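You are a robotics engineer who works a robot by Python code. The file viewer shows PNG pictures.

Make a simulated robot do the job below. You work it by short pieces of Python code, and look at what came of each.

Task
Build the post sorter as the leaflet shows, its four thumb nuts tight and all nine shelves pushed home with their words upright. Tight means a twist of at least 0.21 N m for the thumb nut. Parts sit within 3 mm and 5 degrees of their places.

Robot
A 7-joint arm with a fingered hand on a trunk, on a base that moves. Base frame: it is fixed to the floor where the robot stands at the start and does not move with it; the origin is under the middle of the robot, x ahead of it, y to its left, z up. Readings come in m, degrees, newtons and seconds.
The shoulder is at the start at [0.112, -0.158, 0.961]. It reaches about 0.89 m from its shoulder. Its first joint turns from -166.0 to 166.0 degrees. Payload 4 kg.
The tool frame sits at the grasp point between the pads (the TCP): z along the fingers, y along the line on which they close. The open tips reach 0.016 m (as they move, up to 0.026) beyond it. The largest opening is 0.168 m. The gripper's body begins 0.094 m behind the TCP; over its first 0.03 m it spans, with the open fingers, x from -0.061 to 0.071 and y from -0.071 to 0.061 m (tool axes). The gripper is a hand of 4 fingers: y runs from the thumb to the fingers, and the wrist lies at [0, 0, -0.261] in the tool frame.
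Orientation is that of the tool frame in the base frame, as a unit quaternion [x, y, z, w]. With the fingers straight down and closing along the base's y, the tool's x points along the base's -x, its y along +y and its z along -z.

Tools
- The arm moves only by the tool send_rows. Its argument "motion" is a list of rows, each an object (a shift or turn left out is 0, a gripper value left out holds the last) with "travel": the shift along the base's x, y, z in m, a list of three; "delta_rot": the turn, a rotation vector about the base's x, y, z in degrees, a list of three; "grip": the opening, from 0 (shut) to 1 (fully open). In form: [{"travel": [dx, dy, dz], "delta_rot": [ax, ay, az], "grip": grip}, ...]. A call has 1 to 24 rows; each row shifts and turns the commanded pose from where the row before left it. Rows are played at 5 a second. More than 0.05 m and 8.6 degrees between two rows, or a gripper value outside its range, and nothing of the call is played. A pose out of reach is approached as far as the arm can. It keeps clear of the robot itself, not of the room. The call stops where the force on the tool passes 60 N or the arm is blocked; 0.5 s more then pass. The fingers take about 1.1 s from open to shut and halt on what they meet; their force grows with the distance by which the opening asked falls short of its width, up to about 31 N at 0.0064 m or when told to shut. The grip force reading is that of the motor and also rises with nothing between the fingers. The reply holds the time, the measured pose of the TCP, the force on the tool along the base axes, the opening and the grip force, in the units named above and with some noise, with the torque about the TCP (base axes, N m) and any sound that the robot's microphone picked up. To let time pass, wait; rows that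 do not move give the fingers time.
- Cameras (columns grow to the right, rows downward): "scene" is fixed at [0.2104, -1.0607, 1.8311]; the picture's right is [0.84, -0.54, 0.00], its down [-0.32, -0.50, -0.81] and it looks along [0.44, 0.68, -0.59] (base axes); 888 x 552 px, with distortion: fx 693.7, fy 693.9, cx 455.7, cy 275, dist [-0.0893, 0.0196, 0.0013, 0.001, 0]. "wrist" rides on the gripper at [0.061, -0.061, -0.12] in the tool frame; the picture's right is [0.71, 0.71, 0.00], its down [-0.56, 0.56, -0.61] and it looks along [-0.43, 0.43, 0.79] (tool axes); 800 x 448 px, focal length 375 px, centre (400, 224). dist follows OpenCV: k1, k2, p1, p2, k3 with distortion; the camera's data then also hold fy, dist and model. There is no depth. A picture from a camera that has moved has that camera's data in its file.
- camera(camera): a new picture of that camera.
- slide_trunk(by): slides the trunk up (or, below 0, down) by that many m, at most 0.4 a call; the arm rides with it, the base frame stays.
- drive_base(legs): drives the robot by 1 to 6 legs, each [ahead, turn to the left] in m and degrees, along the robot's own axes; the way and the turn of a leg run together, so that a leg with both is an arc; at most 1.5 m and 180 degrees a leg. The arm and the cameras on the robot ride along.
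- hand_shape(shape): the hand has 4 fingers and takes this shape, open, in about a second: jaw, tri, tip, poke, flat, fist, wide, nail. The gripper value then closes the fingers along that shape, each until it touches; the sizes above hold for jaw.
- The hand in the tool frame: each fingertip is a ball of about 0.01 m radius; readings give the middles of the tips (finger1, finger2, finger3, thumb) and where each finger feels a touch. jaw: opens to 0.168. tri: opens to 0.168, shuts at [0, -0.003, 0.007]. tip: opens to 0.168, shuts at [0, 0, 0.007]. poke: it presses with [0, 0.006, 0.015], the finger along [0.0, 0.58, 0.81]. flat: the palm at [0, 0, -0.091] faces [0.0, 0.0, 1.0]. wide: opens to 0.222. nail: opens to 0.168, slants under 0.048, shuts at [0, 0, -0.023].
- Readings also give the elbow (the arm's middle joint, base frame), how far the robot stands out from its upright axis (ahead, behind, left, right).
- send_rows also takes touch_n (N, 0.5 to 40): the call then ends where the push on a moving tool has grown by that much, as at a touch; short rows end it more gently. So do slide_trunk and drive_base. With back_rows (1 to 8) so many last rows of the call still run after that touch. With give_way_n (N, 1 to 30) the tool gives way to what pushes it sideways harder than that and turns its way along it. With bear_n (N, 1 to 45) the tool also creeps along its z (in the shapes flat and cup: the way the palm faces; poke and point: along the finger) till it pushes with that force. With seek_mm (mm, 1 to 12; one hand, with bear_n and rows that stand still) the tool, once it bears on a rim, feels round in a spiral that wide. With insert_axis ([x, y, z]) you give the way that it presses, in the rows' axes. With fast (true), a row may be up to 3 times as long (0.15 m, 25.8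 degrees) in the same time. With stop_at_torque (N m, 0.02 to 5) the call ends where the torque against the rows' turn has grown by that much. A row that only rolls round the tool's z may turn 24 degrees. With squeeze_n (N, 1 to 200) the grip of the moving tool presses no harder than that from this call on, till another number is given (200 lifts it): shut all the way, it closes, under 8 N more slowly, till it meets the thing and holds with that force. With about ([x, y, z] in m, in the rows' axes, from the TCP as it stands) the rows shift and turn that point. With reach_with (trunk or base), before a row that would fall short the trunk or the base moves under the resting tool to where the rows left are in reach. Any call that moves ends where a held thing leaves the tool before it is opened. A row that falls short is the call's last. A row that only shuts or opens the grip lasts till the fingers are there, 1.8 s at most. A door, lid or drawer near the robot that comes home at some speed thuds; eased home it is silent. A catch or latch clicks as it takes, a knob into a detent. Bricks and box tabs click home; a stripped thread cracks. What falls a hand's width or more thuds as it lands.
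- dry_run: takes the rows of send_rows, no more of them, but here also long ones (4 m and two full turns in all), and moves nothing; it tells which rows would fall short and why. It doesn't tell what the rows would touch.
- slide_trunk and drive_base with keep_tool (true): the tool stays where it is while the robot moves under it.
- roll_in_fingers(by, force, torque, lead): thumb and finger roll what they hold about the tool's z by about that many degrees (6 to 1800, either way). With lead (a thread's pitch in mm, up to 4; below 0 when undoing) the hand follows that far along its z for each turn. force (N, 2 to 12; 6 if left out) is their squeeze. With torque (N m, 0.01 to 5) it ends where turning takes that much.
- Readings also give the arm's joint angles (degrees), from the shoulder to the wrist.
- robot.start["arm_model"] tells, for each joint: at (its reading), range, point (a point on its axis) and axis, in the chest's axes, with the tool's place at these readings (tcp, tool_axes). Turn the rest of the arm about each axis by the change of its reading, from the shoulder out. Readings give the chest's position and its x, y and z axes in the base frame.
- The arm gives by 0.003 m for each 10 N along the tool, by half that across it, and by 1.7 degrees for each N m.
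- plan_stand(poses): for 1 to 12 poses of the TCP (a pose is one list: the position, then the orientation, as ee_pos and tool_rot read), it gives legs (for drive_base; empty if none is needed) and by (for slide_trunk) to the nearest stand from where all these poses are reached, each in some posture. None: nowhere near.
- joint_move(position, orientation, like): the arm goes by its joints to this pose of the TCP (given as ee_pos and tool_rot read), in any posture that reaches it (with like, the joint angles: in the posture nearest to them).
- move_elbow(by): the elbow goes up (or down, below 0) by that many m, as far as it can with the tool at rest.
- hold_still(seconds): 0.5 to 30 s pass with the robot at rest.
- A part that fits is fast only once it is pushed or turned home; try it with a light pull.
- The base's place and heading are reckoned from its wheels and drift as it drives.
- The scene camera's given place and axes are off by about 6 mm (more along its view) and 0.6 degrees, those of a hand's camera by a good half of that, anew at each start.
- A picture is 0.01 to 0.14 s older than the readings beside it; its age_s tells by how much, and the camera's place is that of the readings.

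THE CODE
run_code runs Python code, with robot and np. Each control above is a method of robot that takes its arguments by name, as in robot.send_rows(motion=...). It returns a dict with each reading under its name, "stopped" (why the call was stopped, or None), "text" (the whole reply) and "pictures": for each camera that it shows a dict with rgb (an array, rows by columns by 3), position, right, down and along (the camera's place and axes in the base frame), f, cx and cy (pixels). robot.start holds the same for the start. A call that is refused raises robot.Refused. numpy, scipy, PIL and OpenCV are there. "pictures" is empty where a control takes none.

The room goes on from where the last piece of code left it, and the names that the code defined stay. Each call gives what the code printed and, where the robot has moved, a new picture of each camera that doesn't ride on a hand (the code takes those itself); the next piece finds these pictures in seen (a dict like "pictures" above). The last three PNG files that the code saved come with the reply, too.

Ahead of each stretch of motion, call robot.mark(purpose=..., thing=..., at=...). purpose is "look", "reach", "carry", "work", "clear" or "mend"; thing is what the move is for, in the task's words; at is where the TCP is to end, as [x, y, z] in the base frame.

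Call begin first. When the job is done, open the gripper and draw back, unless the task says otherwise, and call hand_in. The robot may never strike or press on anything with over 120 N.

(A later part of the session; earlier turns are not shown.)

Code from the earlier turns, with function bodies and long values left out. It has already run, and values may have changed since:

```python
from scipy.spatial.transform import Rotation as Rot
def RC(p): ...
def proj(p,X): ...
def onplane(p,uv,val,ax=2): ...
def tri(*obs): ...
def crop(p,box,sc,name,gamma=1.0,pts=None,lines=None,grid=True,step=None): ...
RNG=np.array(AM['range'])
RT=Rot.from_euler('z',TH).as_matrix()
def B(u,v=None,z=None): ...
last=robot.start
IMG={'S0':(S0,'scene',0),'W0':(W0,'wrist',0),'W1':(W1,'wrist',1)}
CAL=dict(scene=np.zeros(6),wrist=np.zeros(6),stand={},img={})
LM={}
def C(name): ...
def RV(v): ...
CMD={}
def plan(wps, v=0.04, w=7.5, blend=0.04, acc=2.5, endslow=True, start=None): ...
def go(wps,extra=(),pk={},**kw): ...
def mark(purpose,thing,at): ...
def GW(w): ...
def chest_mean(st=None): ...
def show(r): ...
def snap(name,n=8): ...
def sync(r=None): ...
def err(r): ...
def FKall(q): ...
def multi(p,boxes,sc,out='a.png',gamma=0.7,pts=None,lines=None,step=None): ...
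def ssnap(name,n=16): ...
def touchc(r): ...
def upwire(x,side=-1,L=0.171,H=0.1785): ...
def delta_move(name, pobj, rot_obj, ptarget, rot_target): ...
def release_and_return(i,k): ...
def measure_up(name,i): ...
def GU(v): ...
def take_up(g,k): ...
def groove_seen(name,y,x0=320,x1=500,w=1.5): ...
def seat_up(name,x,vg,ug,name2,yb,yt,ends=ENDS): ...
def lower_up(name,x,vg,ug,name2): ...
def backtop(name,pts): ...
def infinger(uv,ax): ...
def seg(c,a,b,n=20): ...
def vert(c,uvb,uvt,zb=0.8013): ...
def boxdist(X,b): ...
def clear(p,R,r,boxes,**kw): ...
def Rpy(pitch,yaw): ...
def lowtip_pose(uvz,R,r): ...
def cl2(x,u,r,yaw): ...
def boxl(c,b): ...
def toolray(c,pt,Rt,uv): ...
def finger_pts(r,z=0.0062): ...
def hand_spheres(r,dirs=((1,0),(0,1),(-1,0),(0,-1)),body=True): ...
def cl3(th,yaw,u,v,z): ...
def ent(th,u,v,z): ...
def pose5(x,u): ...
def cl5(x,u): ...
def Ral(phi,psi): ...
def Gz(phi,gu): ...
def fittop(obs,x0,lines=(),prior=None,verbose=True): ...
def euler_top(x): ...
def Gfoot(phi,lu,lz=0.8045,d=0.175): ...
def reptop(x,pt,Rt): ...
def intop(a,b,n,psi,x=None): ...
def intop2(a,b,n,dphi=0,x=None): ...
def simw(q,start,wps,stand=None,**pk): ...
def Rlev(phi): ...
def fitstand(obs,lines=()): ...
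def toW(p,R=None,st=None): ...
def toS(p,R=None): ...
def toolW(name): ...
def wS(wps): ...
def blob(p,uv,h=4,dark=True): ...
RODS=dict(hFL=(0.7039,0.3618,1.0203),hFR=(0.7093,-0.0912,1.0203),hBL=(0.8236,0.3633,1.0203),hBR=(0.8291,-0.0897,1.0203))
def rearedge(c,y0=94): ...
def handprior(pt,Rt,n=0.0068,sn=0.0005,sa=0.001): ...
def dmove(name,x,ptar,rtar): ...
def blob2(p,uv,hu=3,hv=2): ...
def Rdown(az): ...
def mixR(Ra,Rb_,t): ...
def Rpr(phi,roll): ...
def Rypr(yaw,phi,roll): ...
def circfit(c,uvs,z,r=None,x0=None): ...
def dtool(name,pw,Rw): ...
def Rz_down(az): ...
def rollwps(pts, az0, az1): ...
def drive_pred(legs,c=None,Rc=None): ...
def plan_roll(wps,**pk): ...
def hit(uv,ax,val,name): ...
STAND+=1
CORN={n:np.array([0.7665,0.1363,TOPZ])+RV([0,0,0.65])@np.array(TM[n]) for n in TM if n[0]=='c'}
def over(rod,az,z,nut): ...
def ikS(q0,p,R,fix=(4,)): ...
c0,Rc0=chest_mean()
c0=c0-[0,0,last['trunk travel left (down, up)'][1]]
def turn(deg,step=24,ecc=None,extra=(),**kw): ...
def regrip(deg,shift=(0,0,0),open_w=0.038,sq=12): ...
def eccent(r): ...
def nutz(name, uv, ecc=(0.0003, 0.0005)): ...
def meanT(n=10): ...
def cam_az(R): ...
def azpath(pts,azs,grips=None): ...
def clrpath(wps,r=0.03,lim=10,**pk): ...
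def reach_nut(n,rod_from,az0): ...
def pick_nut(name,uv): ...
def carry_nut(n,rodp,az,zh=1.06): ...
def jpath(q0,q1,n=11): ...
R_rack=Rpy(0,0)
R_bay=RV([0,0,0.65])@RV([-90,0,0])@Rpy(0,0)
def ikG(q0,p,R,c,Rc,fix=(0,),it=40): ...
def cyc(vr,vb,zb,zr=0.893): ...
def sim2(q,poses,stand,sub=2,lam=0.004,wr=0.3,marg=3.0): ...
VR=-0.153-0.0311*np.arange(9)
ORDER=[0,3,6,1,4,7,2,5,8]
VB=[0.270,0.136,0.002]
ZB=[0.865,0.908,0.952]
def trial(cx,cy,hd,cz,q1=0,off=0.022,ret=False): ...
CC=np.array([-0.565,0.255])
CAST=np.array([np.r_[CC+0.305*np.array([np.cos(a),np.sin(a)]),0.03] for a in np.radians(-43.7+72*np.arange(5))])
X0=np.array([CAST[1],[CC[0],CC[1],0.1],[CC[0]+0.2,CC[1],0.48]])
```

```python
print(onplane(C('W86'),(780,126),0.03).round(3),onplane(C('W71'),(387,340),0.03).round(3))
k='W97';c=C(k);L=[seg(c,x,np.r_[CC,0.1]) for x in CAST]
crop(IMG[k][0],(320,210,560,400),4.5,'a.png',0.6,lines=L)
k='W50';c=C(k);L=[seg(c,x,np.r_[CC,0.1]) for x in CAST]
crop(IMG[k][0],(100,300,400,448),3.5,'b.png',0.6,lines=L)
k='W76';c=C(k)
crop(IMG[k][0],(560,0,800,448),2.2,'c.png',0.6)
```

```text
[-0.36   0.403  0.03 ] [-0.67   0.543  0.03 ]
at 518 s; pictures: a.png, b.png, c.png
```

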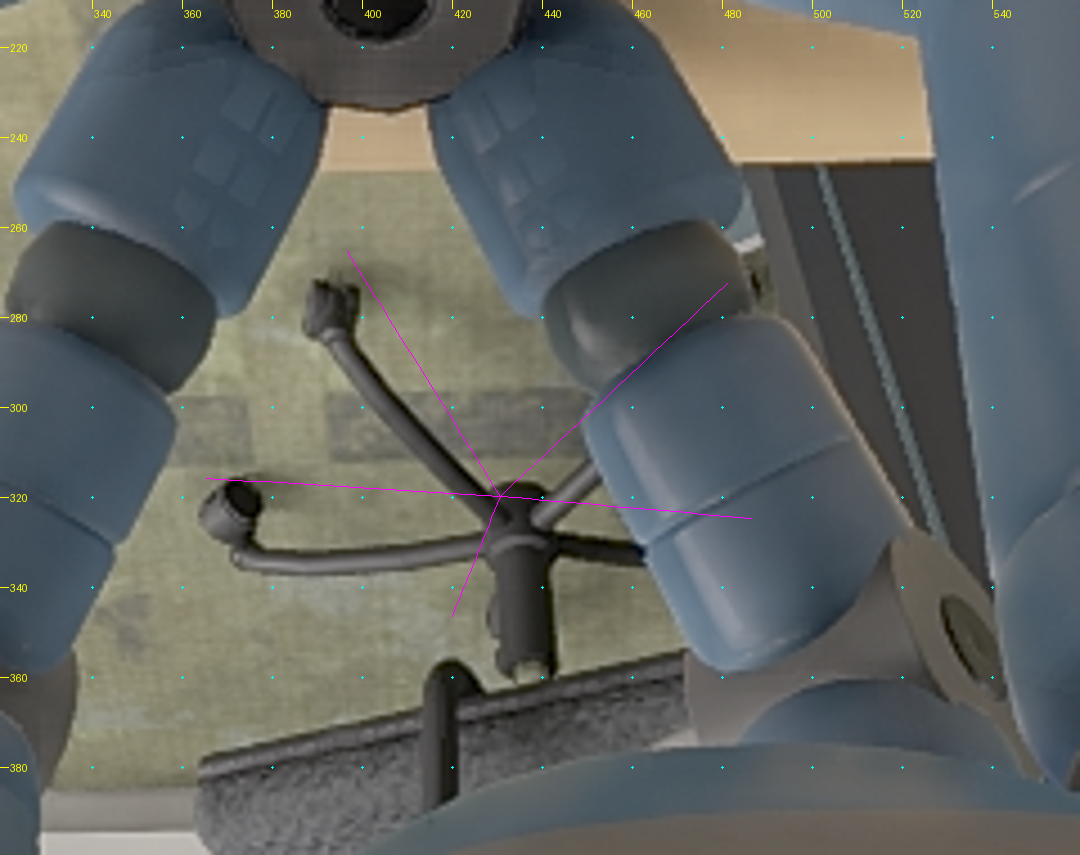

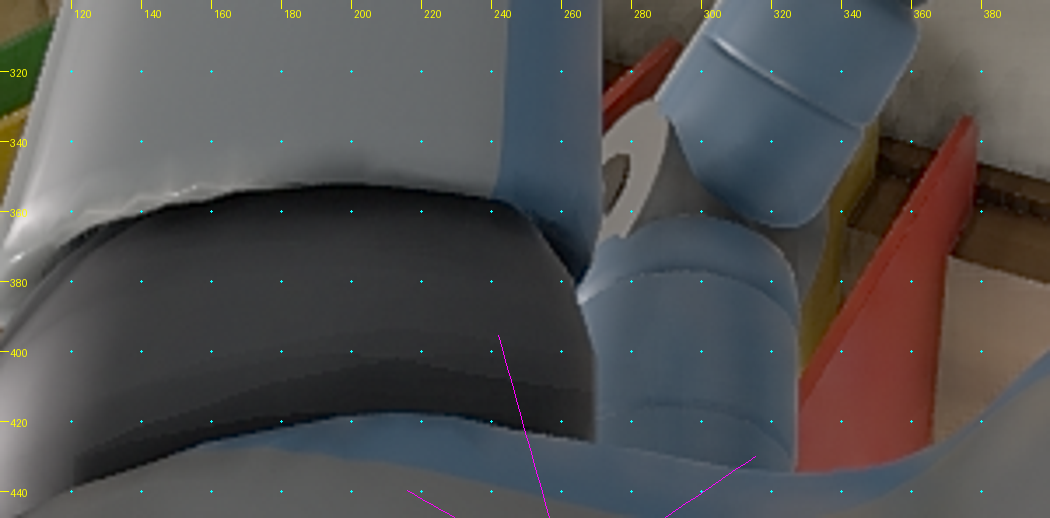

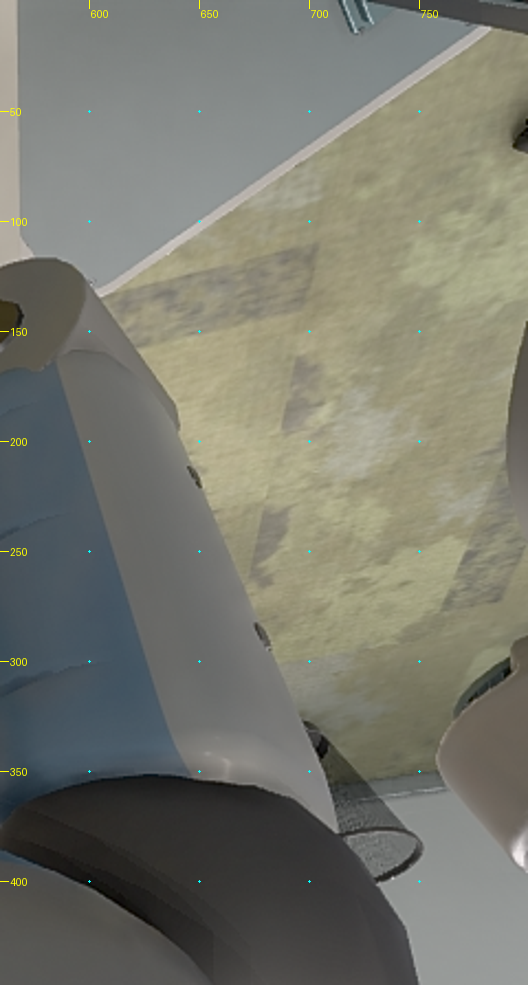

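```python
c=C('W97')
print('seat edge',onplane(c,np.array([(365,380),(470,356.)]),0.42).round(3),'arm',onplane(c,(418,358),0.42).round(3),'castors',onplane(c,np.array([(393,278),(371,323.)]),0.03).round(3))
def trial(cx,cy,hd,cz,q1=0,off=0.022,ret=False,idx=range(9),uo=0.43):
    c=np.array([cx,cy,cz]);Rc=RV([0,0,hd]);R0=R_rack;p0=np.array([0.56,VR[ORDER[idx[0]]],0.893])
    q,e=ikG([q1+hd,-q1+(25 if q1>0 else 55),-20,120,0,-10,135],p0,R0,c,Rc)
    wps=[]
    for i in idx:
        w=cyc(VR[ORDER[i]],VB[i//3]+off,ZB[i%3]);w[2]=((uo,)+w[2][0][1:],w[2][1]);w[3]=((0.49,)+w[3][0][1:],w[3][1]);wps+=[(np.array(a),b) for a,b in w]
    ps=plan(wps,start=dict(p=p0,R=R0),v=0.05,w=8.6,blend=0.01);tr=sim2(q,ps,(c,Rc),sub=1,marg=1.5)
    errs=[np.linalg.norm(Rc@FKall(t)[0]+c-pp[0]) for t,pp in zip(tr,ps)]
    sv=[np.linalg.svd(FKall(t)[2]*np.array([1,1,1,.3,.3,.3])[:,None])[1][-1] for t in tr]
    print((cx,cy,hd,cz,q1),'err',round(max(errs),3),'smin',round(min(sv),3),'min',tr.min(0).round(0),'max',tr.max(0).round(0),'trav',int(np.abs(np.diff(tr,axis=0)).sum()))
    if ret: return tr,ps
for cy in (0.04,0.10,0.16):
    for cz in (0.64,0.70,0.76): trial(-0.02,cy,0,cz,80)
for cy in (-0.1,-0.18):
    for cz in (0.64,0.70,0.76): trial(-0.02,cy,0,cz,-60)
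```

```text
seat edge [[-0.497  0.517  0.42 ]
 [-0.351  0.148  0.42 ]] arm [-0.36   0.325  0.42 ] castors [[-0.37   0.417  0.03 ]
 [-0.674  0.532  0.03 ]]
(-0.02, 0.04, 0, 0.64, 80) err 0.326 smin 0.015 min [-114.  -89.  -81.   28.  -84.  -15.    5.] max [ 92. 131.  50. 145.  43.  50. 150.] trav 10667
(-0.02, 0.04, 0, 0.7, 80) err 0.242 smin 0.015 min [ -94. -126.  -75.   14.  -84.  -23.   10.] max [121. 133.  61. 145.  81.  25. 148.] trav 9528
(-0.02, 0.04, 0, 0.76, 80) err 0.123 smin 0.036 min [  30. -133.  -32.   70.  -70.  -43.   49.] max [119. -37.  36. 145.  78.  -5. 128.] trav 9373
(-0.02, 0.1, 0, 0.64, 80) err 0.374 smin 0.033 min [-84. -56. -78.  18. -84. -15.  37.] max [ 98. 133.  53. 145.  10.  25. 155.] trav 8656
(-0.02, 0.1, 0, 0.7, 80) err 0.306 smin 0.019 min [  25. -132.  -65.   64.  -74. -113.  -34.] max [160. -24.  48. 145.  76.  14. 128.] trav 10232
(-0.02, 0.1, 0, 0.76, 80) err 0.082 smin 0.036 min [  24. -132.  -33.   67.  -73.  -42.   50.] max [121. -35.  40. 145.  82.  -7. 120.] trav 9320
(-0.02, 0.16, 0, 0.64, 80) err 0.476 smin 0.005 min [-136.  -61.  -81.   18.  -82.  -15.    1.] max [112. 126.  53. 145.  11.  24. 156.] trav 10700
(-0.02, 0.16, 0, 0.7, 80) err 0.074 smin 0.012 min [  38. -130.  -48.   26.  -78.  -27.   45.] max [121.  -6.  55. 144.  81.   4. 143.] trav 9575
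(-0.02, 0.16, 0, 0.76, 80) err 0.076 smin 0.035 min [  42. -133.  -35.   45.  -77.  -40.   47.] max [125. -18.  52. 145.  80.  -3. 128.] trav 9436
(-0.02, -0.1, 0, 0.64, -60) err 0.493 smin 0.017 min [-138.   10.  -84.   47.  -84.  -62.  -12.] max [ 71. 133.  36. 142.  84.  45. 161.] trav 11878
(-0.02, -0.1, 0, 0.7, -60) err 0.111 smin 0.02 min [-113. -132.  -48.   32.  -81.  -30.   44.] max [130. 133.  47. 145.  82.  12. 146.] trav 10030
(-0.02, -0.1, 0, 0.76, -60) err 0.42 smin 0.014 min [-148.   -6.  -73.   74.  -82.  -93.  -16.] max [ -7. 135.  38. 146.  78.  13. 128.] trav 10505
(-0.02, -0.18, 0, 0.64, -60) err 0.359 smin 0.016 min [-152.    8.  -82.   31.  -82.  -22.   41.] max [ 70. 135.  29. 144.  50.  34. 172.] trav 10877
(-0.02, -0.18, 0, 0.7, -60) err 0.373 smin 0.016 min [-153.   30.  -58.   35.  -82.  -38.   28.] max [-16. 131.  44. 147.  64.   8. 136.] trav 11419
(-0.02, -0.18, 0, 0.76, -60) err 0.128 smin 0.034 min [-120.   27.  -49.   61.  -82.  -40.   44.] max [-21. 132.  42. 145.  66.  12. 117.] trav 9881
at 518 s; pictures: none, as the robot has not moved
```

```python
def feas(p,R,c,hd=0,marg=2,step=5):
    # closed-ish search over q1; returns dict q1->q
    Rc=RV([0,0,hd]);out={};w=Rc.T@(np.array(p)-R[:,2]*0.191-c)
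    for q1 in range(-160,161,step):
        sh=np.array([0.06+0.166*np.cos(np.radians(q1)),-0.166*np.sin(np.radians(q1))]);d=w[:2]-sh;az=np.degrees(np.arctan2(d[1],d[0]))
        q2=(-az-q1+180)%360-180
        if abs(q2)>135-marg or abs(az+hd-np.degrees(np.arctan2(R[1,2],R[0,2])))>86 or np.hypot(np.linalg.norm(d),w[2])>0.63: continue
        q,e=ikG([q1,q2,0,110,np.clip(az,-70,70),-10,90],np.array(p),R,c,Rc,it=25)
        if e<1e-3 and (q>=RNG[:,0]+marg).all() and (q<=RNG[:,1]-marg).all(): out[q1]=q
    return out
def rngs(ks,step=5):
    ks=sorted(ks);o=[]
    for k in ks:
        if o and k-o[-1][1]<=step: o[-1][1]=k
        else: o.append([k,k])
    return o
KEY={'G1in':((0.615,-0.153,0.893),R_rack),'G1out':((0.46,-0.153,0.90),R_rack),'G4out':((0.43,-0.246,0.90),R_rack),'G7in':((0.615,-0.34,0.893),R_rack),'G7out':((0.43,-0.34,0.90),R_rack),'R9in':((0.615,-0.402,0.893),R_rack),'R9out':((0.43,-0.402,0.90),R_rack),
'Lm':((0.495,0.292,0.865),R_bay),'Lh':((0.68,0.292,0.952),R_bay),'Mm':((0.495,0.158,0.865),R_bay),'Rm':((0.495,0.024,0.865),R_bay),'pass':((0.48,-0.07,0.88),R_bay),'Rh':((0.68,0.024,0.952),R_bay)}
import time
for cc in [(-0.02,0.1,0.72),(-0.02,0.1,0.8),(-0.02,-0.1,0.72)]:
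    t0=time.time();print(cc)
    for k,(p,R) in KEY.items():
        f=feas(p,R,np.array(cc));print('  ',k,rngs(f),'min|j5|',min([round(abs(q[4])) for q in f.values()],default=None))
    print(time.time()-t0)
```

```text
(-0.02, 0.1, 0.72)
   G1in [[-65, 150]] min|j5| 20
   G1out [[75, 160]] min|j5| 37
   G4out [[85, 160]] min|j5| 55
   G7in [[0, 120]] min|j5| 43
   G7out [[90, 160]] min|j5| 61
   R9in [[25, 105]] min|j5| 50
   R9out [[90, 140]] min|j5| 65
   Lm [[-145, -90]] min|j5| 11
   Lh [[-135, 70]] min|j5| 4
   Mm [[-80, -75]] min|j5| 58
   Rm [[80, 105]] min|j5| 32
   pass [[90, 140]] min|j5| 6
   Rh [[-95, 125]] min|j5| 0
0.8713784217834473
(-0.02, 0.1, 0.8)
   G1in [[-65, 150]] min|j5| 23
   G1out [[105, 160]] min|j5| 44
   G4out [[90, 160]] min|j5| 59
   G7in [[-5, 130]] min|j5| 42
   G7out [[95, 160]] min|j5| 62
   R9in [[15, 115]] min|j5| 49
   R9out [[95, 150]] min|j5| 65
   Lm [[-145, -105]] min|j5| 19
   Lh [[-140, 80]] min|j5| 4
   Mm [] min|j5| None
   Rm [] min|j5| None
   pass [[105, 140]] min|j5| 11
   Rh [[-95, 120]] min|j5| 1
0.8082401752471924
(-0.02, -0.1, 0.72)
   G1in [[-90, 0], [25, 115]] min|j5| 12
   G1out [] min|j5| None
   G4out [[100, 135]] min|j5| 1
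   G7in [[-65, 145]] min|j5| 17
   G7out [[90, 160]] min|j5| 39
   R9in [[-45, 150]] min|j5| 27
   R9out [[80, 160]] min|j5| 50
   Lm [[-160, -65]] min|j5| 50
   Lh [[-105, 0]] min|j5| 33
   Mm [[-155, -80]] min|j5| 33
   Rm [[-130, -85]] min|j5| 3
   pass [] min|j5| None
   Rh [[-130, 85]] min|j5| 0
0.676764965057373
at 518 s; pictures: none, as the robot has not moved
```

```python
def Rroll(a,yaw=0.0,pitch=0.0): return RV([0,0,yaw])@RV([0,pitch,0])@RV([-a,0,0])@Rpy(0,0)
def cyc2(i,off=0.022):
    vr=VR[ORDER[i]];vb=VB[i//3]+off;zb=ZB[i%3];zr=0.893
    w=[((0.575,vr,zr),R_rack),((0.615+0.013*(i//3),vr,zr),R_rack)]
    if i in (1,2,4,5):
        w+=[((0.575,vr,1.03),R_rack),((0.53,0.5*(vr+vb),1.055),Rroll(80)),((0.49,vb-0.04,1.04),R_bay)]
    else:
        w+=[((0.585,vr,zr+0.035),R_rack),((0.485,max(vr+0.04,-0.19),zr+0.04),Rroll(15))]
    w+=[((0.49,vb,zb),R_bay),((0.68,vb,zb),R_bay),((0.62,vb,zb),R_bay),((0.585,-0.1,0.9),Rroll(30))]
    return [(np.array(a),b) for a,b in w]
def footclear(cx,cy,hd):
    Rz=RV([0,0,hd])[:2,:2];o=[]
    for P,rad in (((-0.35,0.04),0.04),((-0.365,0.41),0.04),((-0.70,-0.02),0.04),((-0.35,0.148),0.03)):
        d=np.abs(Rz.T@(np.array(P)-[cx,cy]))-[0.263-0.05,0.267-0.05];o.append(np.linalg.norm(np.maximum(d,0))+min(d.max(),0)-0.05-rad)
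    return min(o)
def trial2(cx,cy,hd,cz,q1=-50,idx=range(9),ret=False,cycf=None,pr=True):
    c=np.array([cx,cy,cz]);Rc=RV([0,0,hd]);R0=R_rack;p0=np.array([0.575,VR[ORDER[idx[0]]],0.893])
    q,e=ikG([q1+hd,-q1+(0 if q1>0 else 30),-20,120,0,-10,135],p0,R0,c,Rc)
    wps=[]
    for i in idx: wps+=(cycf or cyc2)(i)
    ps=plan(wps,start=dict(p=p0,R=R0),v=0.05,w=8.6,blend=0.02);tr=sim2(q,ps,(c,Rc),sub=1,marg=1.5)
    F=[FKall(t) for t in tr]
    errs=np.array([np.linalg.norm(Rc@f[0]+c-pp[0]) for f,pp in zip(F,ps)])
    sv=[np.linalg.svd(f[2]*np.array([1,1,1,.3,.3,.3])[:,None])[1][-1] for f in F]
    el=np.array([Rc@f[3][3]+c for f in F])
    if pr: print((cx,cy,hd,cz,q1),'foot',round(footclear(cx,cy,hd),3),'err',round(errs.max(),3),'smin',round(min(sv),3),'min',tr.min(0).round(0),'max',tr.max(0).round(0),'elbow umin',el[:,0].min().round(2))
    if ret: return tr,ps,errs
for cx,cy,hd in [(-0.05,-0.14,50),(-0.08,-0.19,50),(-0.11,-0.22,45),(-0.04,-0.12,70)]:
    for cz in (0.70,0.76,0.82): trial2(cx,cy,hd,cz)
```

```text
(-0.05, -0.14, 50, 0.7, -50) foot 0.039 err 0.043 smin 0.046 min [-49.  38. -33.  60. -81. -27.  36.] max [ 51. 133.  30. 144.  51.  13. 144.] elbow umin -0.06
(-0.05, -0.14, 50, 0.76, -50) foot 0.039 err 0.004 smin 0.039 min [-48.  38. -36.  74. -82. -39.  25.] max [ 52. 123.  33. 145.  54.   4. 128.] elbow umin -0.05
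(-0.05, -0.14, 50, 0.82, -50) foot 0.039 err 0.014 smin 0.028 min [-52.  36. -38.  83. -82. -52.   5.] max [ 55. 129.  41. 145.  58.  -5. 114.] elbow umin -0.05
(-0.08, -0.19, 50, 0.7, -50) foot 0.048 err 0.002 smin 0.03 min [-61.  23. -26.  30. -68. -27.  36.] max [ 26. 131.  46. 129.  53.  11. 147.] elbow umin -0.06
(-0.08, -0.19, 50, 0.76, -50) foot 0.048 err 0.0 smin 0.045 min [-46.  29. -30.  51. -72. -40.  45.] max [ 41. 116.  44. 144.  55.  -0. 129.] elbow umin -0.05
(-0.08, -0.19, 50, 0.82, -50) foot 0.048 err 0.001 smin 0.025 min [-48.  28. -28.  63. -75. -55.  35.] max [ 46. 112.  50. 145.  58.  -9. 117.] elbow umin -0.04
(-0.11, -0.22, 45, 0.7, -50) foot 0.047 err 0.113 smin 0.005 min [ -49. -129.  -45.    4.  -53.  -25.   15.] max [157.  88.  65. 141.  80.  45. 141.] elbow umin -0.06
(-0.11, -0.22, 45, 0.76, -50) foot 0.047 err 0.108 smin 0.004 min [-121.    4.  -18.    4.  -63.  -32.   32.] max [ 11. 133.  77. 135.  56.  40. 156.] elbow umin -0.04
(-0.11, -0.22, 45, 0.82, -50) foot 0.047 err 0.001 smin 0.035 min [-51.  19. -14.  40. -68. -52.  49.] max [ 25. 106.  59. 142.  58.  -4. 120.] elbow umin -0.04
(-0.04, -0.12, 70, 0.7, -50) foot 0.039 err 0.014 smin 0.052 min [-28.  43. -34.  65. -82. -27.  30.] max [ 79. 125.  31. 140.  45.  13. 145.] elbow umin -0.05
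(-0.04, -0.12, 70, 0.76, -50) foot 0.039 err 0.008 smin 0.042 min [-28.  41. -36.  72. -82. -39.  16.] max [ 78. 131.  38. 145.  49.   3. 129.] elbow umin -0.06
(-0.04, -0.12, 70, 0.82, -50) foot 0.039 err 0.018 smin 0.028 min [-32.  38. -40.  87. -82. -53.  -6.] max [ 83. 129.  39. 145.  54.  -4. 115.] elbow umin -0.05
at 518 s; pictures: none, as the robot has not moved
```

```python
def trace_drive(legs,n=10):
    out=[];c,Rc=c0.copy(),Rc0.copy()
    for L,a in legs:
        for k in range(n):
            c,Rc=drive_pred([[L/n,a/n]],c,Rc);cw,Rw=toW(c,Rc);hd=np.degrees(np.arctan2(Rw[1,0],Rw[0,0]))
            hand=cw+Rw@(Rc0.T@(CMD['p']-c0));out.append((cw[0],cw[1],hd,footclear(cw[0],cw[1],hd),hand[0],hand[1]))
    return np.array(out)
for legs in ([[-0.392,27]],[[-0.39,28.5]]):
    print(legs);print(trace_drive(legs).round(3))
for cz in (0.74,0.77): trial2(-0.075,-0.19,56,cz)
```

```text
[[-0.392, 27]]
[[ 0.172  0.059 31.841  0.147  0.776  0.371]
 [ 0.139  0.037 34.541  0.109  0.727  0.378]
 [ 0.108  0.014 37.241  0.068  0.679  0.382]
 [ 0.077 -0.01  39.941  0.036  0.63   0.384]
 [ 0.048 -0.036 42.641  0.022  0.582  0.384]
 [ 0.019 -0.063 45.341  0.028  0.533  0.382]
 [-0.008 -0.092 48.041  0.036  0.485  0.377]
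 [-0.033 -0.122 50.741  0.041  0.437  0.37 ]
 [-0.057 -0.153 53.441  0.043  0.389  0.36 ]
 [-0.08  -0.185 56.141  0.043  0.342  0.349]]
[[-0.39, 28.5]]
[[ 0.172  0.059 31.991  0.148  0.775  0.373]
 [ 0.14   0.037 34.841  0.108  0.726  0.381]
 [ 0.108  0.014 37.691  0.068  0.677  0.387]
 [ 0.078 -0.01  40.541  0.038  0.627  0.39 ]
 [ 0.049 -0.037 43.391  0.025  0.578  0.391]
 [ 0.022 -0.064 46.241  0.033  0.528  0.389]
 [-0.005 -0.093 49.091  0.041  0.479  0.385]
 [-0.03  -0.123 51.941  0.046  0.43   0.378]
 [-0.053 -0.154 54.791  0.048  0.381  0.369]
 [-0.074 -0.187 57.641  0.047  0.333  0.358]]
(-0.075, -0.19, 56, 0.74, -50) foot 0.05 err 0.0 smin 0.05 min [-42.  29. -31.  47. -72. -36.  44.] max [ 46. 119.  42. 139.  54.   3. 134.] elbow umin -0.06
(-0.075, -0.19, 56, 0.77, -50) foot 0.05 err 0.0 smin 0.041 min [-39.  30. -28.  55. -73. -43.  44.] max [ 46. 114.  45. 145.  56.  -1. 127.] elbow umin -0.05
at 518 s; pictures: none, as the robot has not moved
```

```python
for legs in ([[-0.16,20],[-0.235,2]],[[-0.2,22],[-0.195,2]],[[-0.22,24],[-0.175,0]]):
    t=trace_drive(legs);print(legs,'end',t[-1].round(3),'min clear',t[:,3].min().round(3),'hand vmax',t[:,5].max().round(2))
trial2(-0.066,-0.198,53,0.75);trial2(-0.08,-0.185,53,0.75);trial2(-0.06,-0.21,53,0.75)
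```

```text
[[-0.16, 20], [-0.235, 2]] end [-0.068 -0.202 51.141  0.065  0.398  0.292] min clear 0.061 hand vmax 0.46
[[-0.2, 22], [-0.195, 2]] end [-0.066 -0.204 53.141  0.067  0.383  0.307] min clear 0.052 hand vmax 0.45
[[-0.22, 24], [-0.175, 0]] end [-0.063 -0.205 53.141  0.069  0.385  0.305] min clear 0.052 hand vmax 0.45
(-0.066, -0.198, 53, 0.75, -50) foot 0.063 err 0.0 smin 0.045 min [-45.  29. -36.  50. -76. -38.  45.] max [ 45. 119.  43. 145.  57.   2. 131.] elbow umin -0.06
(-0.08, -0.185, 53, 0.75, -50) foot 0.044 err 0.0 smin 0.048 min [-43.  30. -30.  50. -72. -38.  43.] max [ 44. 116.  43. 142.  54.   2. 132.] elbow umin -0.05
(-0.06, -0.21, 53, 0.75, -50) foot 0.075 err 0.0 smin 0.044 min [-47.  27. -39.  47. -76. -38.  45.] max [ 44. 120.  44. 145.  58.   2. 131.] elbow umin -0.06
at 518 s; pictures: none, as the robot has not moved
```

```python
legs=[[-0.2,20],[-0.197,2]];t=trace_drive(legs);print(t[-1].round(3),t[:,3].min().round(3))
pu=np.r_[CMD['p'][:2],1.062]
mark('clear','thumb nut',pu)
r=robot.send_rows(motion=[{'grip':GW(0.046)}]);show(r);CMD['g']=GW(0.046);print(r['fingertips'])
r=go([(pu,None)],pk=dict(v=0.02,acc=1.0))
mark('reach','green IN shelf',toS(np.array([0.56,-0.153,0.893])))
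r=robot.drive_base(legs=legs)
old=CAL['stand'][STAND].copy();STAND+=1;CAL['stand'][STAND]=old;show(r);sync();print(r['text'])
c0,Rc0=chest_mean();c0=c0-[0,0,last['trunk travel left (down, up)'][1]];print(c0,np.degrees(np.arctan2(Rc0[1,0],Rc0[0,0])))
```

```text
[-0.075 -0.198 51.141  0.057  0.392  0.296] 0.047
t 518.9 stop None uvz [0.8312 0.3507 1.0283] F [ 0.8 -0.1 -0.4] T [0.   0.   0.03] w 0.0473 gf 0.1 q [-6.7, 15.9, 32.6, 67.2, 0.3, 80.1, 43.9] chest z 1.1015
[[0.0333, 0.0004, 0.0079], [0.0006, 0.0321, 0.0057], [-0.0318, -0.0004, 0.006], [0.0004, -0.0329, 0.0057]]
t 519.9 stop None uvz [0.8325 0.3503 1.0614] F [-0.4  0.7  0.5] T [ 0.    0.02 -0.02] w 0.0475 gf 0.0 q [-5.5, 14.2, 32.7, 60.6, 0.8, 86.7, 43.9] chest z 1.1015
   est [0.8326 0.3503 1.0611] est-cmd mm [ 2.3 -1.1 -0.9] deg [-0.06  0.16 -0.36]
   >> ["joints allow a turn about the tool's z of: [160.0, -260.0]"]
t 522.9 stop None uvz [0.4067 0.2987 1.0616] F [-0.7 -0.3  1.1] T [-0.   -0.03 -0.03] w 0.0475 gf 0.0 q [-5.5, 14.2, 32.7, 60.6, 0.9, 86.6, 43.8] chest z 1.1013
clock: 522.9
ee_pos: [0.3518, 0.3617, 1.0616]
tool_rot: [0.666, 0.746, 0.001, 0.001]
contact_force: [-0.6, -0.4, 1.1]
torque: [0.0, -0.03, -0.03]
gripper_width: 0.0475
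grip_force: 0.0
shape: jaw
fingertips: [[0.0325, 0.0, 0.0059], [0.0006, 0.0321, 0.0057], [-0.0318, -0.0004, 0.006], [-0.0001, -0.0319, 0.0059]]
joint angles: [-5.5, 14.2, 32.7, 60.6, 0.9, 86.6, 43.8]
elbow: [0.1711, 0.1387, 1.3035]
trunk travel left (down, up): [-0.585, 0.005]
robot x, y, heading: [-0.0375, -0.1967, 59.7]
stands out: [0.75, 0.257, 0.267, 0.267]
chest position: [-0.0367, -0.1981, 1.1013]
chest axes: [[0.5025, 0.8646, 0.0004], [-0.8646, 0.5025, 0.0], [-0.0002, -0.0003, 1.0]]
[-0.0697 -0.1897  1.1014] 50.33511920305531
at 523 s; pictures: scene
```

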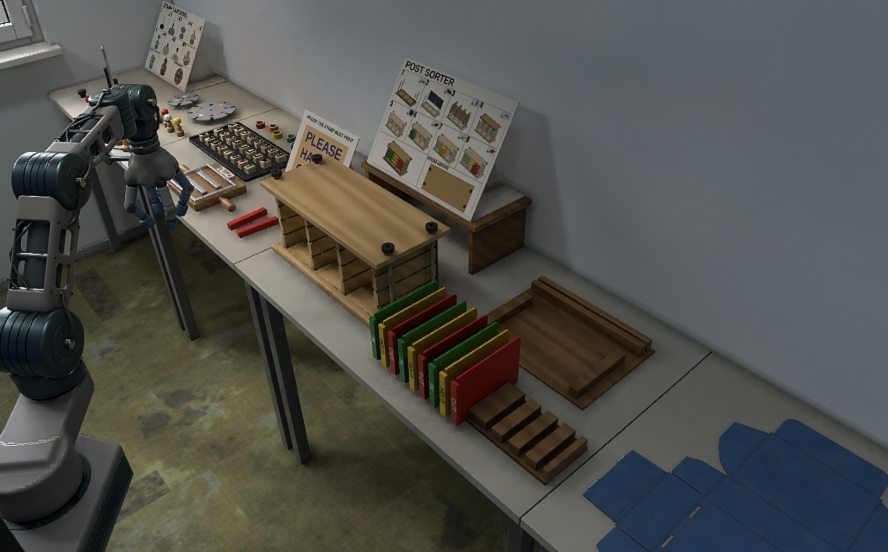

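```python
p=snap('W105');s=ssnap('S31');c=C('W105')
print(CORN)
pts=[proj(c,np.array(x)) for x in CORN.values()] if isinstance(CORN,dict) else proj(c,np.array(CORN))
crop(p,(0,0,800,448),1.5,'a.png',0.7,pts=pts)
crop(s,(240,140,560,440),3.4,'b.png',0.7)
```

```text
{'cFL': array([0.6618, 0.3771, 1.008 ]), 'cFR': array([ 0.6673, -0.1068,  1.008 ]), 'cBL': array([0.8657, 0.3794, 1.008 ]), 'cBR': array([ 0.8712, -0.1045,  1.008 ])}
at 523 s; pictures: a.png, b.png
```

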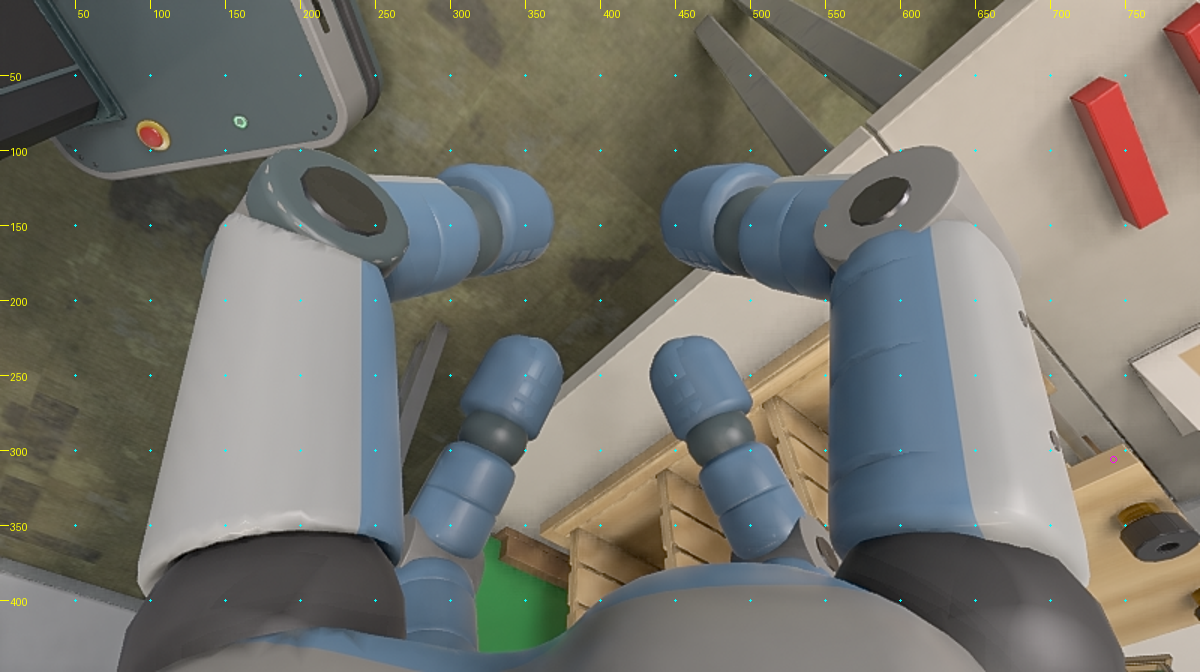

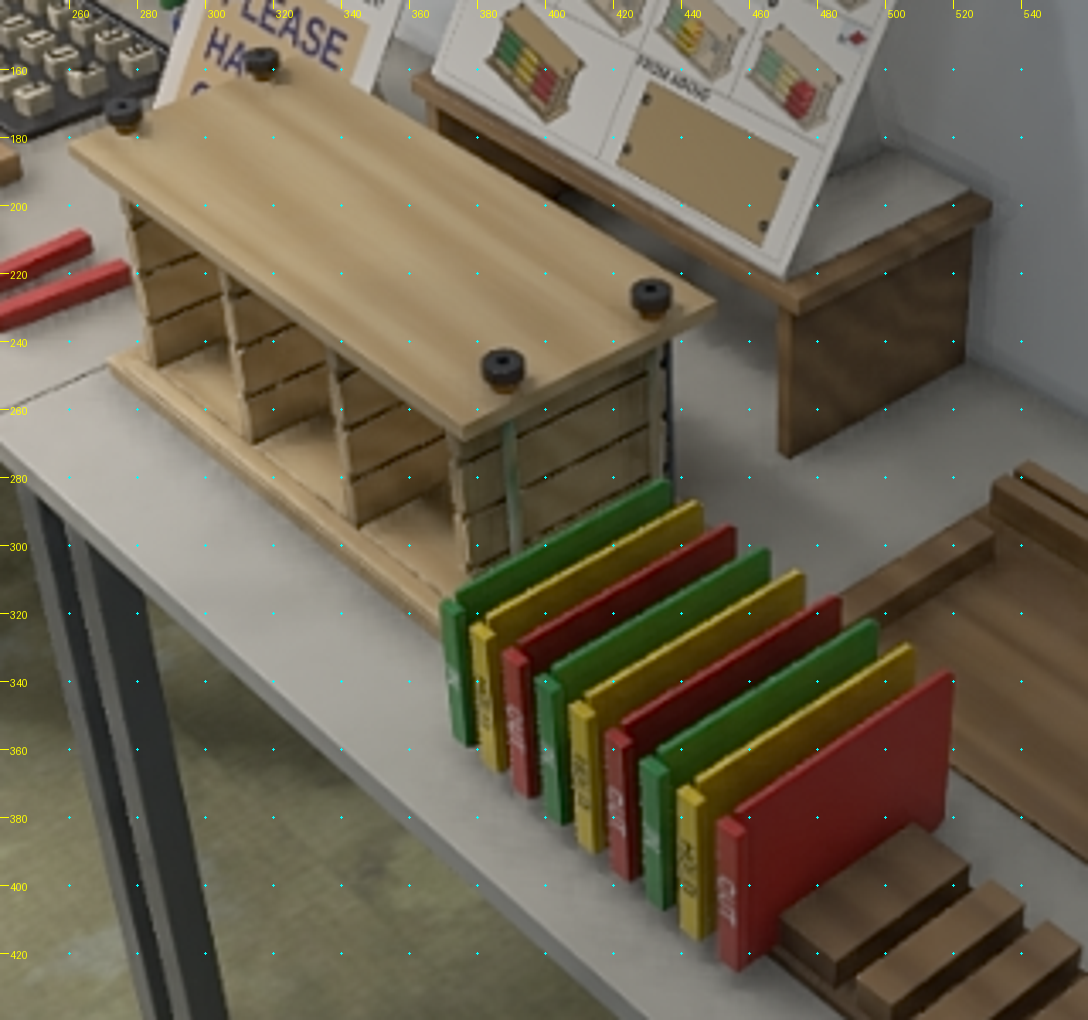

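```python
DZ=0.35;cl=c0-[0,0,DZ]
pa,Ra=toS(np.array([0.55,-0.153,0.893]),R_rack)
for q1_ in (-10,0,10):
    q1,e=ikG([q1_,80,-20,120,0,-10,135],pa,Ra,cl,Rc0);print(q1.round(1),e)
q1,e=ikG([0,80,-20,120,0,-10,135],pa,Ra,cl,Rc0)
for p_,R_,pts in jpath(last['joint angles'],q1,9): print('   ',p_.round(3),R_[:,2].round(2),'elbow',pts[3].round(2))
```

```text
[-10.  105.4   2.4 122.5 -50.  -24.1 109. ] 9.546506599743808e-09
[  0.   96.9  -3.2 129.3 -51.9 -24.2 107.4] 3.565140817318863e-08
[ 10.   87.3  -9.4 135.6 -52.3 -24.1 107.1] 9.493944872233159e-08
    [0.407 0.299 1.062] [ 0.  0. -1.] elbow [0.19 0.11 1.3 ]
    [0.476 0.254 1.058] [ 0.13  0.11 -0.98] elbow [0.2  0.07 1.32]
    [0.53  0.204 1.061] [ 0.27  0.21 -0.94] elbow [0.2  0.04 1.33]
    [0.569 0.151 1.072] [ 0.41  0.29 -0.86] elbow [0.19 0.01 1.34]
    [0.594 0.095 1.091] [ 0.57  0.34 -0.75] elbow [ 0.17 -0.02  1.35]
    [0.606 0.036 1.119] [ 0.72  0.35 -0.6 ] elbow [ 0.15 -0.03  1.35]
    [ 0.604 -0.026  1.156] [ 0.86  0.29 -0.42] elbow [ 0.13 -0.04  1.36]
    [ 0.586 -0.092  1.198] [ 0.96  0.17 -0.21] elbow [ 0.11 -0.04  1.36]
    [ 0.55  -0.161  1.243] [ 1.   -0.01 -0.  ] elbow [ 0.09 -0.03  1.37]
at 523 s; pictures: none, as the robot has not moved
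```

```python
ph=pa+[0,0,DZ]
r=robot.joint_move(position=B(ph).tolist(),orientation=Rot.from_matrix(RT@Ra).as_quat().tolist(),like=q1.tolist());show(r);CMD['p'],CMD['R']=ph,Ra;err(r)
p=snap('W106');c=C('W106')
NUTS={k:np.r_[RODS[k][:2],1.0295] for k in RODS}
pts=[proj(c,np.array(x)) for x in list(CORN.values())+list(NUTS.values())+[LM['sh1'],LM['sh4'],LM['sh7'],LM['stF'],LM['lfR']]]
crop(p,(0,0,800,448),1.5,'a.png',0.7,pts=pts)
```

```text
t 525.7 stop None uvz [ 0.5515 -0.1606  1.244 ] F [-0.7  0.2 -0.3] T [ 0.03 -0.    0.01] w 0.0476 gf 0.0 q [2.9, 94.2, -5.0, 130.9, -52.0, -24.0, 107.8] chest z 1.1015
   est [ 0.5513 -0.1607  1.244 ] est-cmd mm [ 1. -0.  1.] deg [ 0.32 -0.01 -0.03]
at 526 s; pictures: scene, a.png
```

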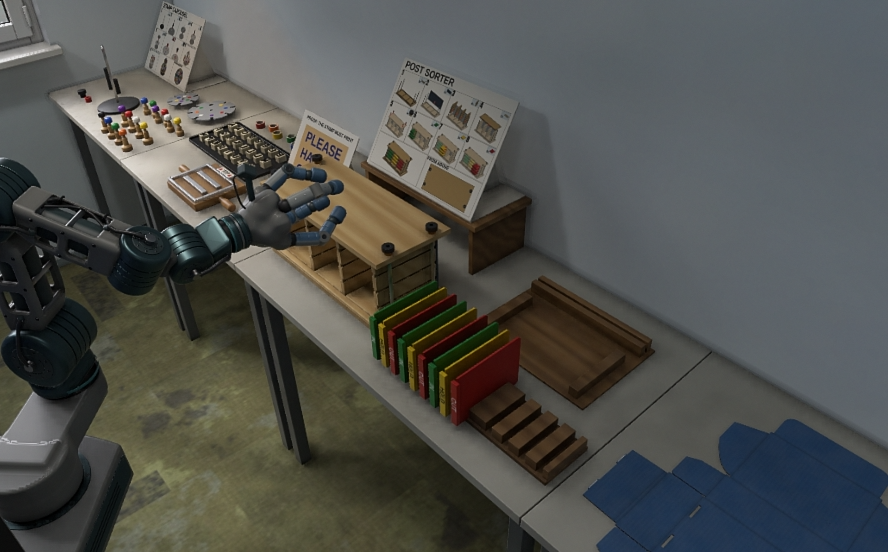

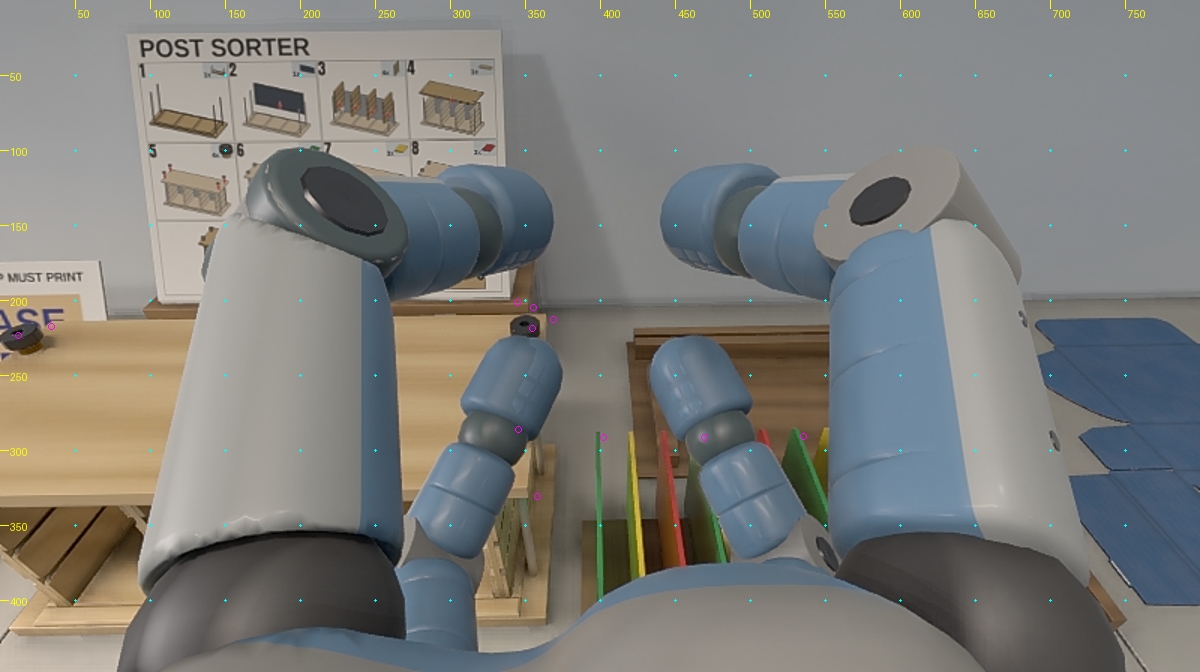

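```python
multi(p,[(0,205,50,245),(330,200,380,240),(330,310,380,350)],8,'a.png',0.7)
multi(p,[(385,275,435,315),(510,275,560,315),(335,395,385,435)],8,'b.png',0.7)
multi(IMG['W105'][0],[(720,285,800,385),(345,335,405,375)],7,'c.png',0.7)
```

```text
at 526 s; pictures: a.png, b.png, c.png
```

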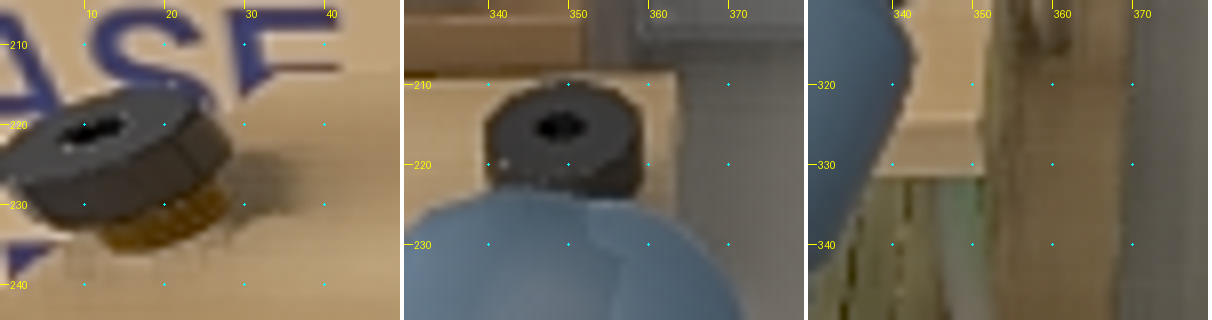

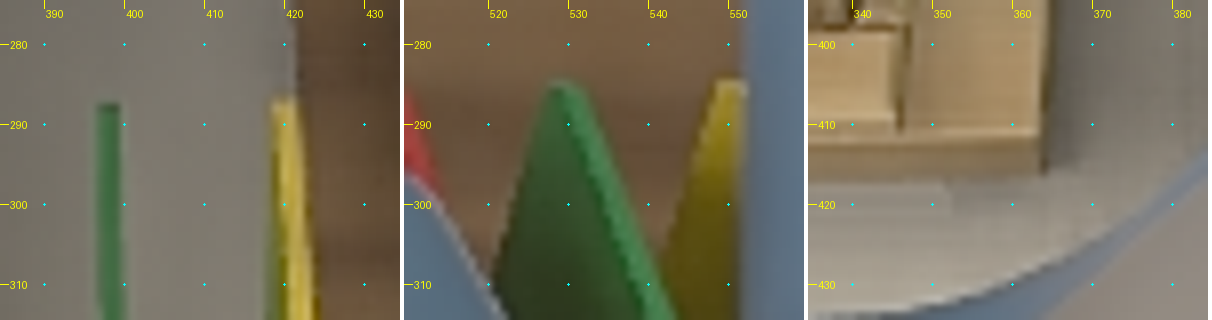

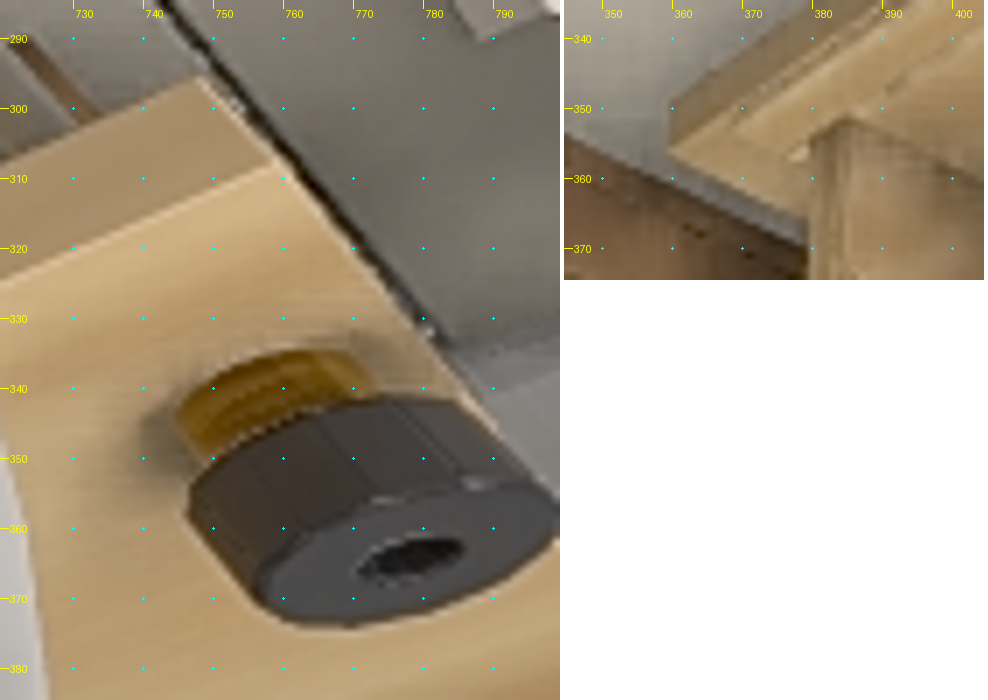

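```python
for zn in (1.027,1.0285,1.030):
    NUTS={k:np.r_[RODS[k][:2],zn] for k in RODS}
    fitstand([('W106',NUTS['hBL'],(11,221),1),('W106',NUTS['hBR'],(349,215.3),1),('W106',CORN['cBR'],(363.5,208.7),0.5),('W106',CORN['cFR'],(351,324.7),0.5),('W106','sh1',(398,287.5),0.5),('W106','sh7',(529.8,284.7),0.5),('W105',NUTS['hFL'],(778.3,364.3),0.5),('W105',CORN['cFL'],(760,308),0.3)])
```

```text
stand [-0.0115 -0.0032] 0.75 res [ 1.  -0.7 -0.4  0.7 -0.3  0.2 -0.5 -0.8 -1.1 -0.4 -1.2  0.6 -1.6 -1.5 -0.1 -0.7]
stand [-0.0107 -0.0028] 0.76 res [ 0.2 -1.3 -0.2  0.2 -0.2  0.4 -0.3 -0.5 -0.9 -0.2 -0.9  0.8 -1.3 -0.6 -0.4 -0.7]
stand [-0.0099 -0.0024] 0.77 res [-0.6 -1.9 -0.  -0.4 -0.   0.5 -0.1 -0.1 -0.7 -0.  -0.7  1.1 -1.   0.3 -0.7 -0.7]
at 526 s; pictures: none, as the robot has not moved
```

```python
NUTS={k:np.r_[RODS[k][:2],1.0283] for k in RODS}
CAL['stand'][STAND]=np.array([-0.0107,-0.0028,np.radians(0.76)])
print(toW(CMD['p']))
mark('reach','green IN shelf',pa)
r=robot.slide_trunk(by=-DZ);show(r);CMD['p']=CMD['p']-[0,0,DZ];err(r)
c0,Rc0=chest_mean();c0=c0-[0,0,last['trunk travel left (down, up)'][1]];print(c0)
p=snap('W107');c=C('W107');crop(p,(0,0,800,448),1.5,'a.png',0.7)
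crop(p,(320,40,560,280),4.6,'b.png',0.7)
```

```text
[ 0.5417 -0.1615  1.243 ]
t 530.6 stop None uvz [ 0.5499 -0.1603  0.8933] F [-0.1 -0.3 -0.1] T [-0.02  0.   -0.05] w 0.0476 gf 0.0 q [2.0, 95.1, -4.6, 130.3, -52.0, -23.9, 107.8] chest z 0.751
   est [ 0.5502 -0.1603  0.894 ] est-cmd mm [-0.1  0.3  1. ] deg [0.16 0.01 0.01]
[-0.0697 -0.1897  0.751 ]
at 531 s; pictures: scene, a.png, b.png
```

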